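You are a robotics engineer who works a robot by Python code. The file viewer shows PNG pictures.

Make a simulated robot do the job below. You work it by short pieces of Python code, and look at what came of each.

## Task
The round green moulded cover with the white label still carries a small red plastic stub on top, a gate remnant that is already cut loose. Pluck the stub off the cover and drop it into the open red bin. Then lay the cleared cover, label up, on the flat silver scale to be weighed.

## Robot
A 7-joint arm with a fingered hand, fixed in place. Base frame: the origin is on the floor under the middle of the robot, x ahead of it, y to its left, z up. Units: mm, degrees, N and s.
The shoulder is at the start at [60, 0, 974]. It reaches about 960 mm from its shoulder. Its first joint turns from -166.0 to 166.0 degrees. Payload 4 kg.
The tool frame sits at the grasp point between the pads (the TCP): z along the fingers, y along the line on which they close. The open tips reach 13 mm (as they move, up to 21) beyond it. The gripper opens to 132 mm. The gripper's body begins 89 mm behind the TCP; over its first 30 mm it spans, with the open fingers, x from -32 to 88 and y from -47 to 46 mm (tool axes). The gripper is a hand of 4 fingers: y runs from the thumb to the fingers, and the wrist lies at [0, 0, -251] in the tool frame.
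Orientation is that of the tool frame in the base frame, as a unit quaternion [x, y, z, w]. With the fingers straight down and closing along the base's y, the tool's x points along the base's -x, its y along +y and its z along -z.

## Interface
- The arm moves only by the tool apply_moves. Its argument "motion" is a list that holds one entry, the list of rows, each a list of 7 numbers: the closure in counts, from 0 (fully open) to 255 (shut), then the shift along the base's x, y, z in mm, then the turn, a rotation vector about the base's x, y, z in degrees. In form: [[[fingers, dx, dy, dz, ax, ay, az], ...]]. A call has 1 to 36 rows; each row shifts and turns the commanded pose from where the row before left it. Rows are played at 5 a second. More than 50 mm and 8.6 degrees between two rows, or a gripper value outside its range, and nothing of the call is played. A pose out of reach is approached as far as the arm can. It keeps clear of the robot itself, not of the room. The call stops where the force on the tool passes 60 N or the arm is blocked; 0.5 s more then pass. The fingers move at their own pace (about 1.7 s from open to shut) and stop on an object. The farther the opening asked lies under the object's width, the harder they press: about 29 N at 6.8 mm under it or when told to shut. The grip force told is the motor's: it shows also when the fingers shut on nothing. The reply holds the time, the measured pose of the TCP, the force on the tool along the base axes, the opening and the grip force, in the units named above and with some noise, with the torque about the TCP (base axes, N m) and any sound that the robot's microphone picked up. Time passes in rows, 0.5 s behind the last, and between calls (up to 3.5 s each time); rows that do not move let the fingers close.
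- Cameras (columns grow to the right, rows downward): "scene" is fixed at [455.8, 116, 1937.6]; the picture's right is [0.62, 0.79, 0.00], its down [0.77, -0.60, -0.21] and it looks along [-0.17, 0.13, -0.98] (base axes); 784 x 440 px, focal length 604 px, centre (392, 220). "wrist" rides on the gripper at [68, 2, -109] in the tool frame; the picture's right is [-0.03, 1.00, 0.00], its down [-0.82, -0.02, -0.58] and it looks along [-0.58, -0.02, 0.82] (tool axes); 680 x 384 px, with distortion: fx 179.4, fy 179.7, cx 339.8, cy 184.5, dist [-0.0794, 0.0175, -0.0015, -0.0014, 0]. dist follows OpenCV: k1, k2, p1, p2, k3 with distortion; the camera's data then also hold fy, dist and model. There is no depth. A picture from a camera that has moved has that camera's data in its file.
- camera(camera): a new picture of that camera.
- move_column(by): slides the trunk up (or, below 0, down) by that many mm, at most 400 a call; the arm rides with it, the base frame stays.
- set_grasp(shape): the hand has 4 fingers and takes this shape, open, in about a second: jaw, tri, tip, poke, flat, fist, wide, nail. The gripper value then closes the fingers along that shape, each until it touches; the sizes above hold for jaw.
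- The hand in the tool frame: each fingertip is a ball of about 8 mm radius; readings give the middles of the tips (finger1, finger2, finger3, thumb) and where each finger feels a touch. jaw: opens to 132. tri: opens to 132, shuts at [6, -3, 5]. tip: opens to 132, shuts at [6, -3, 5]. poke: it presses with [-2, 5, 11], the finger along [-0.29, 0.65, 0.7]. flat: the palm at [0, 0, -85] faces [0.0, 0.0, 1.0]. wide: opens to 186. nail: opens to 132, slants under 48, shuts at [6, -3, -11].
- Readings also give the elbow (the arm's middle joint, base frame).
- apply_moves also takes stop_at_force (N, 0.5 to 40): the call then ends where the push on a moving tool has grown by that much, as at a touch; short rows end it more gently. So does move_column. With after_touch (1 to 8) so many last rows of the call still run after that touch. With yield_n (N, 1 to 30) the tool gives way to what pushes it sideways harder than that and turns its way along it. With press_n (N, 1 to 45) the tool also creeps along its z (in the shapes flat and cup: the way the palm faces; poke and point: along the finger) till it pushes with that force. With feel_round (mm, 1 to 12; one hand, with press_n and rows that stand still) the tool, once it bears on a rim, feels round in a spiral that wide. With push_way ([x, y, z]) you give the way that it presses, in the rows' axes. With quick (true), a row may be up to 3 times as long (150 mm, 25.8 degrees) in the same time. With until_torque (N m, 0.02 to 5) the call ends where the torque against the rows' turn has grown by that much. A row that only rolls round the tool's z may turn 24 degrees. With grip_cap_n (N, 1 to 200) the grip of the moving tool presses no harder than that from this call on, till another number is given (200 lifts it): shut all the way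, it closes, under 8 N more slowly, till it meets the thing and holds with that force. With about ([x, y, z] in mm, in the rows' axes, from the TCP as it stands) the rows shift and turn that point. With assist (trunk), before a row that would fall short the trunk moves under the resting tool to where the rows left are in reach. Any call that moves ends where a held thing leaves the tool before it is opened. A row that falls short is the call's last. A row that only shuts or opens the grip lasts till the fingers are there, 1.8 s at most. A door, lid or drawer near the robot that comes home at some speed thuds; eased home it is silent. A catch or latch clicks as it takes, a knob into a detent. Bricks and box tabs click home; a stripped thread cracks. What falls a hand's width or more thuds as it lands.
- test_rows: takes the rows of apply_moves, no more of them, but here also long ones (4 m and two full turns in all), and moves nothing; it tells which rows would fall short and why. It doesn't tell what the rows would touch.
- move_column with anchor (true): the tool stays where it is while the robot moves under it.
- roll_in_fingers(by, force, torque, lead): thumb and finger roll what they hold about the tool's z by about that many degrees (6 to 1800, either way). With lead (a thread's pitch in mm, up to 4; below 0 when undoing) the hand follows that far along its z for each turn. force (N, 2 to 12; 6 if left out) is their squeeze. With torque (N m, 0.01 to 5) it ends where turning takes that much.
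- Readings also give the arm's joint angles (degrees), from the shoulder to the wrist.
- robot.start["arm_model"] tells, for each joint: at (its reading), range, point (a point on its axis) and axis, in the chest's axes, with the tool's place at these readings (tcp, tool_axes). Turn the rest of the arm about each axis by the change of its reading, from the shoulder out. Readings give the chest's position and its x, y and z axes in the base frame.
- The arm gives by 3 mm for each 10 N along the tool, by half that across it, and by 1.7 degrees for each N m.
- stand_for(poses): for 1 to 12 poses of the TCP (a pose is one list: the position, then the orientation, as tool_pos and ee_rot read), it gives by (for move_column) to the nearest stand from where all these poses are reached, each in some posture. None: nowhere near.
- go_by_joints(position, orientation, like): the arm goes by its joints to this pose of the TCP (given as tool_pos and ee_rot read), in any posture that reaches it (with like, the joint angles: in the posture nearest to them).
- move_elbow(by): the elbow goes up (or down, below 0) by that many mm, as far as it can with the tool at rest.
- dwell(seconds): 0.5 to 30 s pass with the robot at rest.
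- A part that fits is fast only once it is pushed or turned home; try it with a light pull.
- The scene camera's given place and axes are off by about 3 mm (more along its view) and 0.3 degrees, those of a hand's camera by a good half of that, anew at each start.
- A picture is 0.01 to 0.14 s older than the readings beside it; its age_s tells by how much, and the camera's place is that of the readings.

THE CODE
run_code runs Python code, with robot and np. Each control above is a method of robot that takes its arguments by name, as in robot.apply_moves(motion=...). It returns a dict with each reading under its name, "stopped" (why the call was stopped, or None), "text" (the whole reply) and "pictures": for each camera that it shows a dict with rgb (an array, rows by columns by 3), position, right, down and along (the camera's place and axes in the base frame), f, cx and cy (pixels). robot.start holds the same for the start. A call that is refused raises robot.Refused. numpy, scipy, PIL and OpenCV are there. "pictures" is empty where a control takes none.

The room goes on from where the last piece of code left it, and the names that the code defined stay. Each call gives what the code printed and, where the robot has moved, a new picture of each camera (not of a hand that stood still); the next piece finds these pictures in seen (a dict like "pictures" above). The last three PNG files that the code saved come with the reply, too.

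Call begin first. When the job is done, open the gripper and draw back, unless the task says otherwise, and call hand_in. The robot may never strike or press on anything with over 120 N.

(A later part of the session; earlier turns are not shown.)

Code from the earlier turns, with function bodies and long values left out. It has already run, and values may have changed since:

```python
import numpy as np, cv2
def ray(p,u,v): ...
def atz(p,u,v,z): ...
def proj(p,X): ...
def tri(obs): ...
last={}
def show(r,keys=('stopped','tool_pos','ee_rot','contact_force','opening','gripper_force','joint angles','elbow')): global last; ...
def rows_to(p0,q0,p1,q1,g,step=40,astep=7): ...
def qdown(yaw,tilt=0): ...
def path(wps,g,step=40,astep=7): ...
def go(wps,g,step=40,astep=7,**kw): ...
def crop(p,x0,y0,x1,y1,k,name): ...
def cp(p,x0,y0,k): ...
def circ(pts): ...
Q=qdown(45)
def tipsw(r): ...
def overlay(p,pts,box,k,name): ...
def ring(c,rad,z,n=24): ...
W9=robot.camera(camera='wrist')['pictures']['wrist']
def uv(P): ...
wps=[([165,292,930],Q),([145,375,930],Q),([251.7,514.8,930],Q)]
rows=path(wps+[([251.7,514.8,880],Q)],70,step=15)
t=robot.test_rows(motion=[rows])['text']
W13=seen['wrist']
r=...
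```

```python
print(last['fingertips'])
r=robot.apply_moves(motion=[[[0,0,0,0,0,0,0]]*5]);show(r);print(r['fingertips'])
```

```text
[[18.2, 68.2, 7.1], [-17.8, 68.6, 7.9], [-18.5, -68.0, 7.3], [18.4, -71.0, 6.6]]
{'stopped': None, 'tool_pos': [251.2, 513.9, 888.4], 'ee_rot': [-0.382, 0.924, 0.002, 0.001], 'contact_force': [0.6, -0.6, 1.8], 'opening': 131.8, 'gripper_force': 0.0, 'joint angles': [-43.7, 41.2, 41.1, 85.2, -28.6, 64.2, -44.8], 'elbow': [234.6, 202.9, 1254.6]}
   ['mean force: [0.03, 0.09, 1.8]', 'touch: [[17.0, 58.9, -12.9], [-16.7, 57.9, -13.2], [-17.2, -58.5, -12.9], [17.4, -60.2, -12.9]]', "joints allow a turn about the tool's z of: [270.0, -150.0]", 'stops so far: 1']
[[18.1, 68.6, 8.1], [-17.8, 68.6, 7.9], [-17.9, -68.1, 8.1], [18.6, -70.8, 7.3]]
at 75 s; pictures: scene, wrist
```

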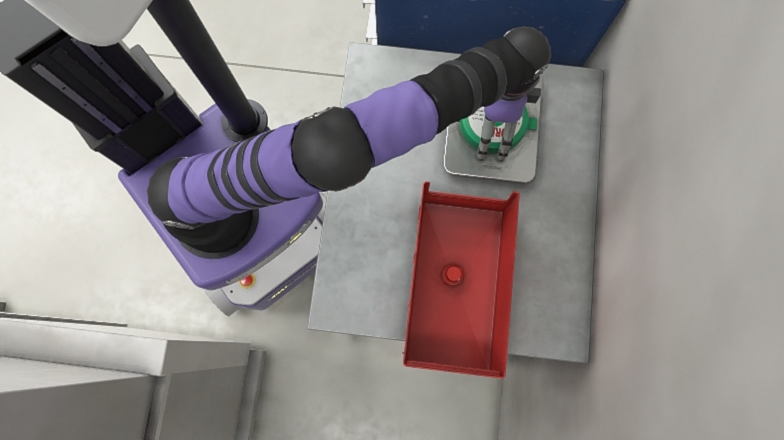

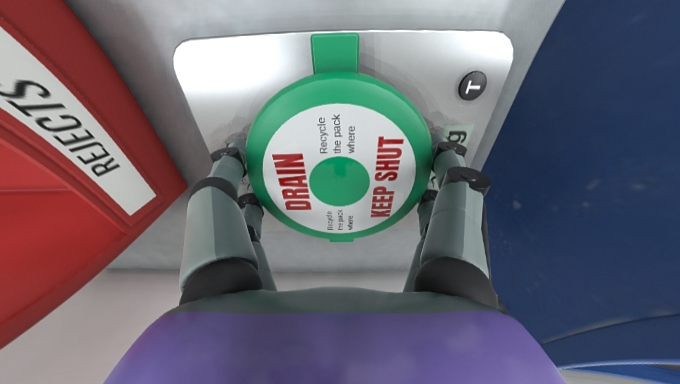

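```python
r=robot.apply_moves(motion=[[[0,0,0,1,0,0,0]]*3+[[0,0,0,0,0,0,0]]*5]);show(r);print(r['fingertips'])
```

```text
{'stopped': None, 'tool_pos': [251.2, 514.2, 890.9], 'ee_rot': [-0.382, 0.924, 0.002, 0.0], 'contact_force': [-0.7, -0.2, -0.2], 'opening': 130.6, 'gripper_force': 0.0, 'joint angles': [-43.6, 41.0, 41.1, 85.1, -28.5, 64.5, -44.9], 'elbow': [235.2, 202.0, 1256.3]}
   ['mean force: [0.03, 0.06, -1.17]', 'touch: [[16.3, 60.0, -13.1], [-17.0, 58.4, -13.2], [-16.9, -59.0, -13.1], [17.1, -59.7, -13.1]]', "joints allow a turn about the tool's z of: [270.0, -150.0]", 'stops so far: 1']
[[18.5, 68.2, 8.5], [-17.8, 66.7, 7.6], [-17.5, -66.8, 8.1], [17.7, -70.5, 7.0]]
at 77 s; pictures: scene, wrist
```

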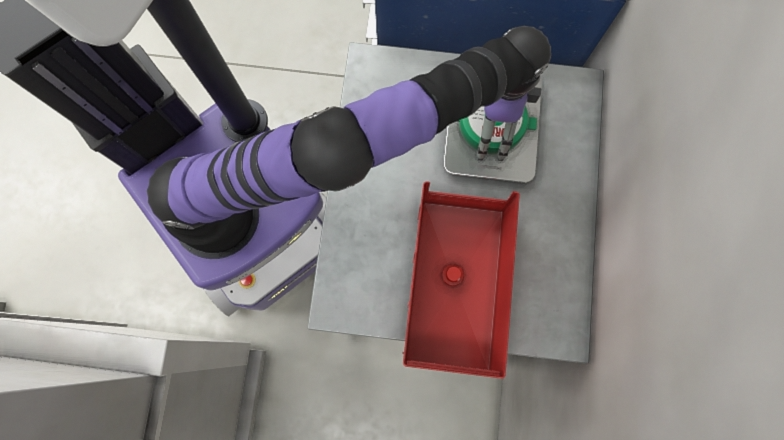

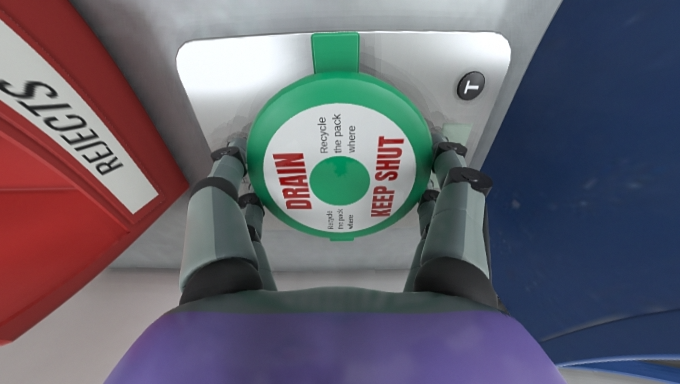

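```python
r=robot.apply_moves(motion=[[[0,0,0,-0.9,0,0,0]]*3+[[0,0,0,0,0,0,0]]*4]);show(r)
r=robot.set_grasp(shape='wide');show(r);print(r['fingertips'])
r=robot.dwell(seconds=1);show(r);print(r['fingertips'])
```

```text
{'stopped': None, 'tool_pos': [251.8, 514.0, 889.0], 'ee_rot': [-0.382, 0.924, 0.002, 0.001], 'contact_force': [-1.1, -0.4, 2.2], 'opening': 129.6, 'gripper_force': 0.1, 'joint angles': [-43.7, 41.2, 41.1, 85.2, -28.6, 64.2, -44.8], 'elbow': [235.3, 199.7, 1254.5]}
   ['mean force: [-0.27, -0.34, 2.81]', 'touch: [[16.9, 59.4, -13.3], [-16.6, 59.0, -13.2], [-17.0, -58.8, -12.9], [17.6, -59.5, -13.5]]', "joints allow a turn about the tool's z of: [270.0, -150.0]", 'stops so far: 1']
{'stopped': None, 'tool_pos': [251.5, 513.4, 888.1], 'ee_rot': [-0.382, 0.924, 0.002, 0.0], 'contact_force': [-0.6, 0.1, 0.5], 'opening': 185.0, 'gripper_force': 0.1, 'joint angles': [-43.7, 41.3, 41.0, 85.2, -28.6, 64.2, -44.8], 'elbow': [237.5, 199.5, 1251.4]}
   ['stops so far: 1']
[[18.2, 101.9, -12.3], [-17.5, 100.9, -12.4], [-18.6, -100.6, -11.7], [18.8, -100.2, -13.3]]
{'stopped': None, 'tool_pos': [251.5, 513.4, 888.1], 'ee_rot': [-0.382, 0.924, 0.002, 0.0], 'contact_force': [-0.9, 0.5, -0.4], 'opening': 183.3, 'gripper_force': 0.1, 'joint angles': [-43.7, 41.3, 41.0, 85.2, -28.6, 64.2, -44.8], 'elbow': [233.6, 200.8, 1250.6]}
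   ['mean force: [-0.14, 0.11, 0.29]', 'stops so far: 1']
[[18.7, 101.8, -12.7], [-17.8, 101.8, -12.1], [-18.6, -100.6, -11.7], [18.8, -100.2, -14.9]]
at 80 s; pictures: scene, wrist
```

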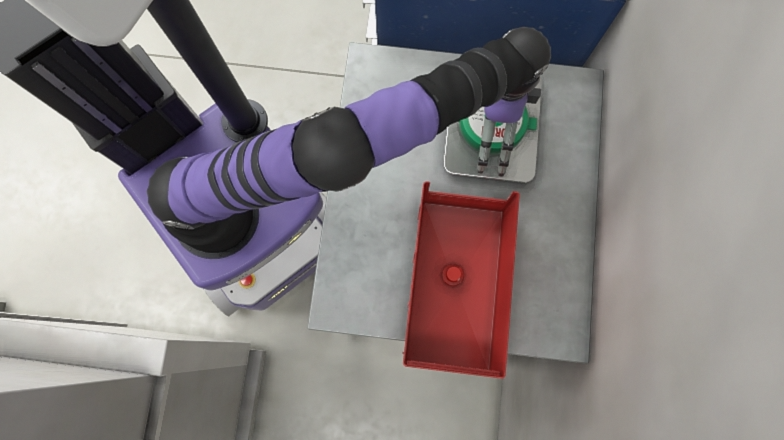

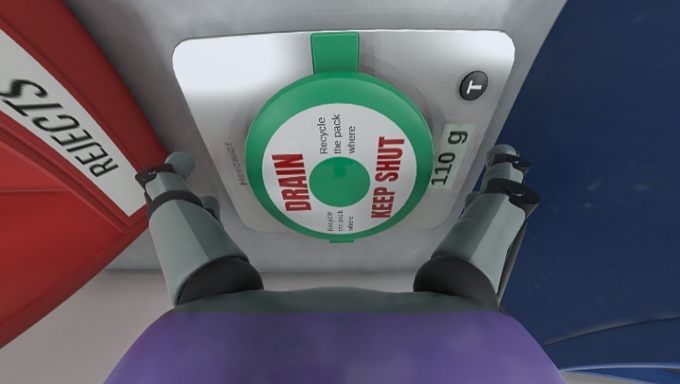

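```python
wps=[([251.5,513.5,1060],Q),([330,330,1090],Q),([400,150,1090],Q)]
t=robot.test_rows(motion=[path(wps,0,step=25)])['text'];print(t)
r=go(wps[:1],0,step=20)
Wf=robot.camera(camera='wrist')['pictures']['wrist'];crop(Wf,240,40,440,200,5,'a.png')
if t.startswith('every row') and not r['stopped']:
    r=go(wps[1:],0,step=30)
    r=robot.dwell(seconds=2)
Sf=robot.camera(camera='scene')['pictures']['scene'];crop(Sf,300,30,620,390,3,'b.png')
```

```text
every row is in reach
fingertips at the last pose, as now bent (base frame): [[315.0, 209.0, 1103.0], [340.0, 235.0, 1102.0], [484.0, 92.0, 1103.0], [457.0, 66.0, 1105.0]]
{'stopped': None, 'tool_pos': [249.8, 511.8, 1059.0], 'ee_rot': [-0.383, 0.924, -0.002, 0.0], 'contact_force': [0.6, -0.1, 0.0], 'opening': 183.3, 'gripper_force': 0.1, 'joint angles': [-46.1, 34.9, 43.7, 63.9, -23.5, 89.6, -50.6], 'elbow': [204.0, 183.7, 1280.9]}
   ["joints allow a turn about the tool's z of: [240.0, -140.0]", 'stops so far: 1']
{'stopped': None, 'tool_pos': [400.9, 151.3, 1090.1], 'ee_rot': [-0.383, 0.924, 0.0, 0.0], 'contact_force': [-0.4, -0.8, -0.6], 'opening': 183.3, 'gripper_force': 0.1, 'joint angles': [7.3, 0.6, 31.6, 99.5, -0.4, 80.0, -110.7], 'elbow': [97.9, 16.3, 1364.8]}
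   ["joints allow a turn about the tool's z of: [280.0, -60.0]", 'stops so far: 1']
at 87 s; pictures: scene, wrist, a.png, b.png
```

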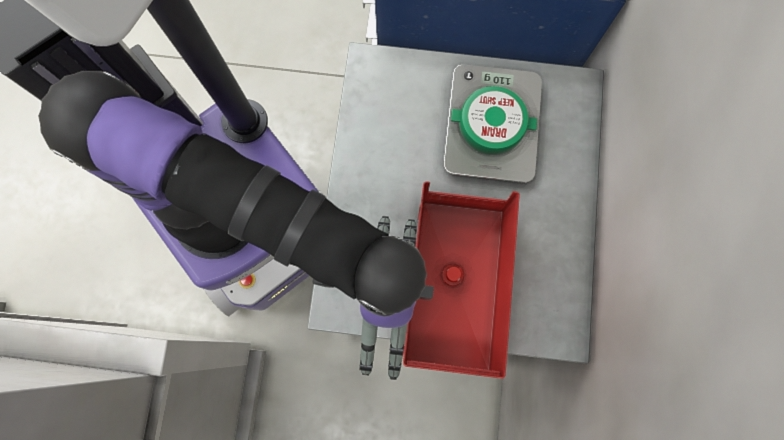

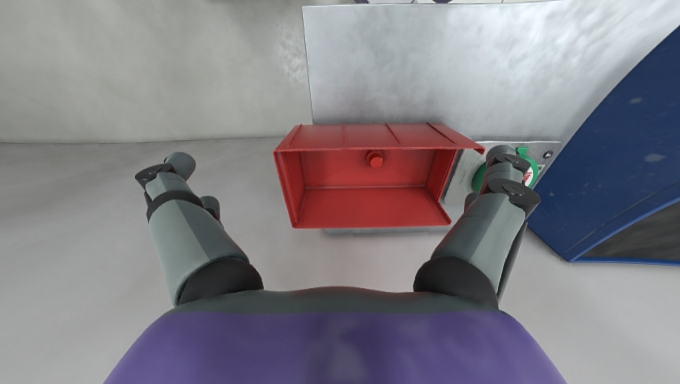

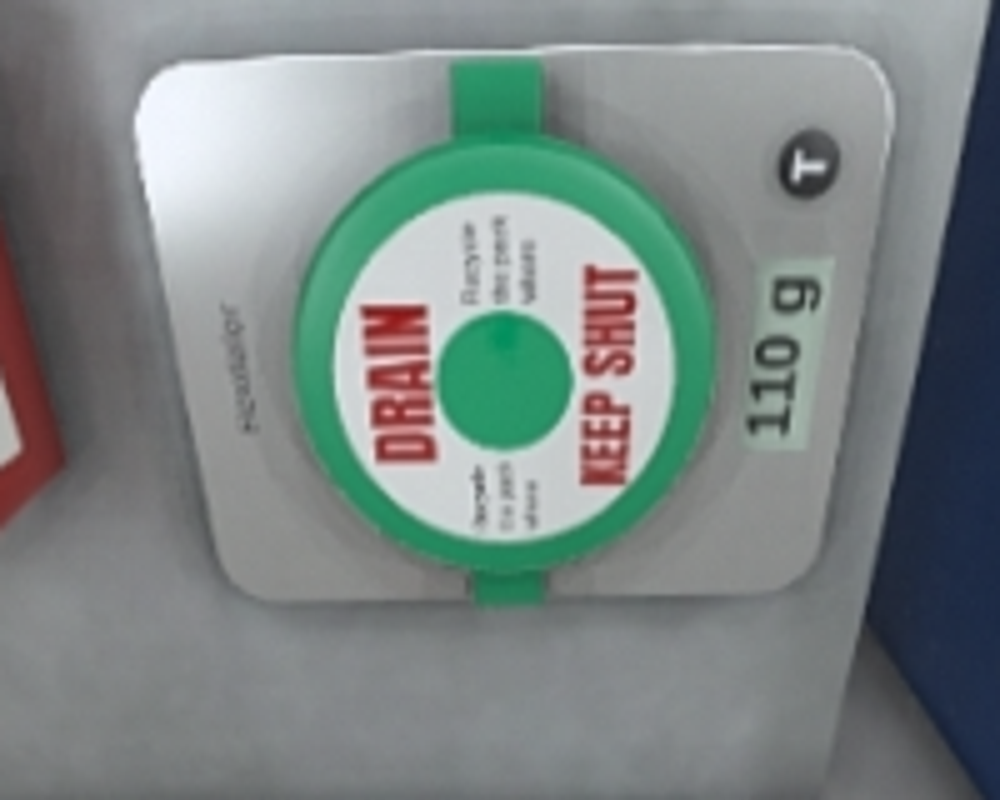

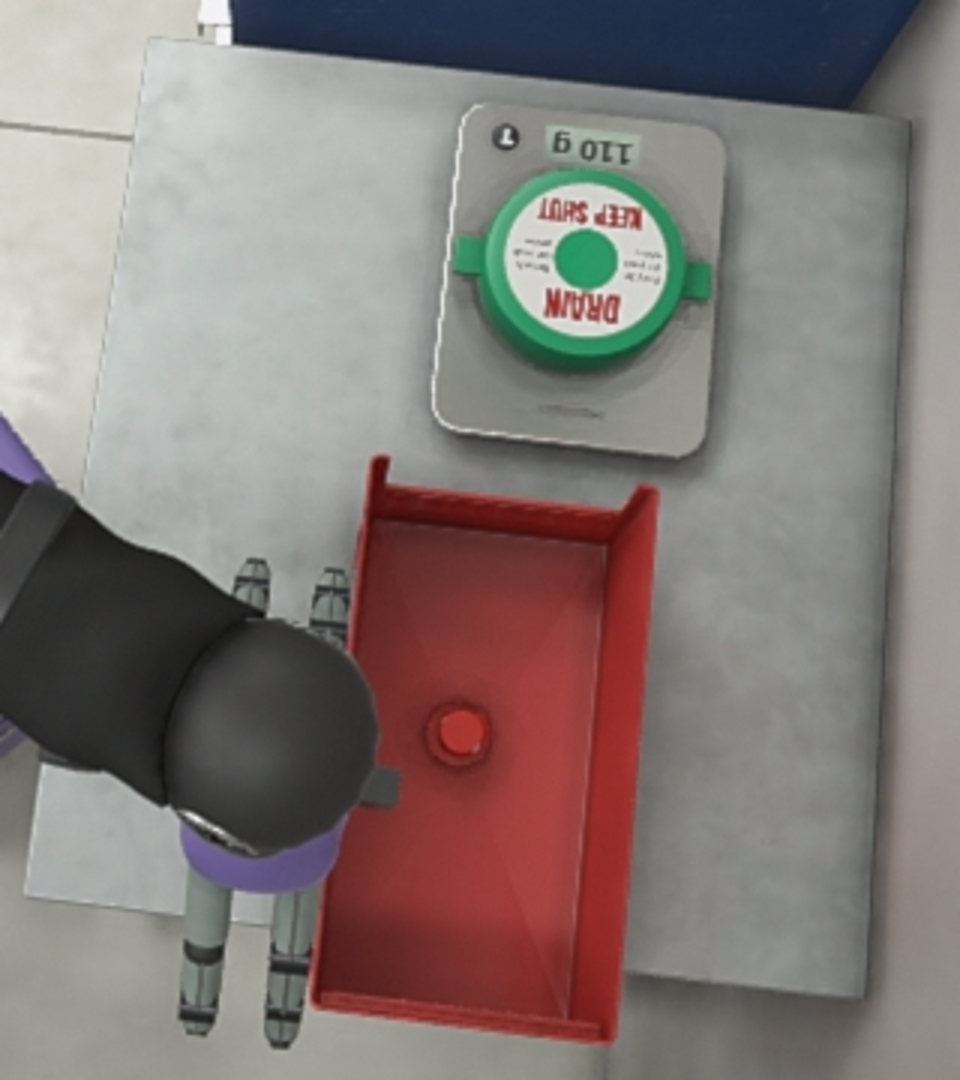

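Request:
hand_in()

```text
Handed in.
```

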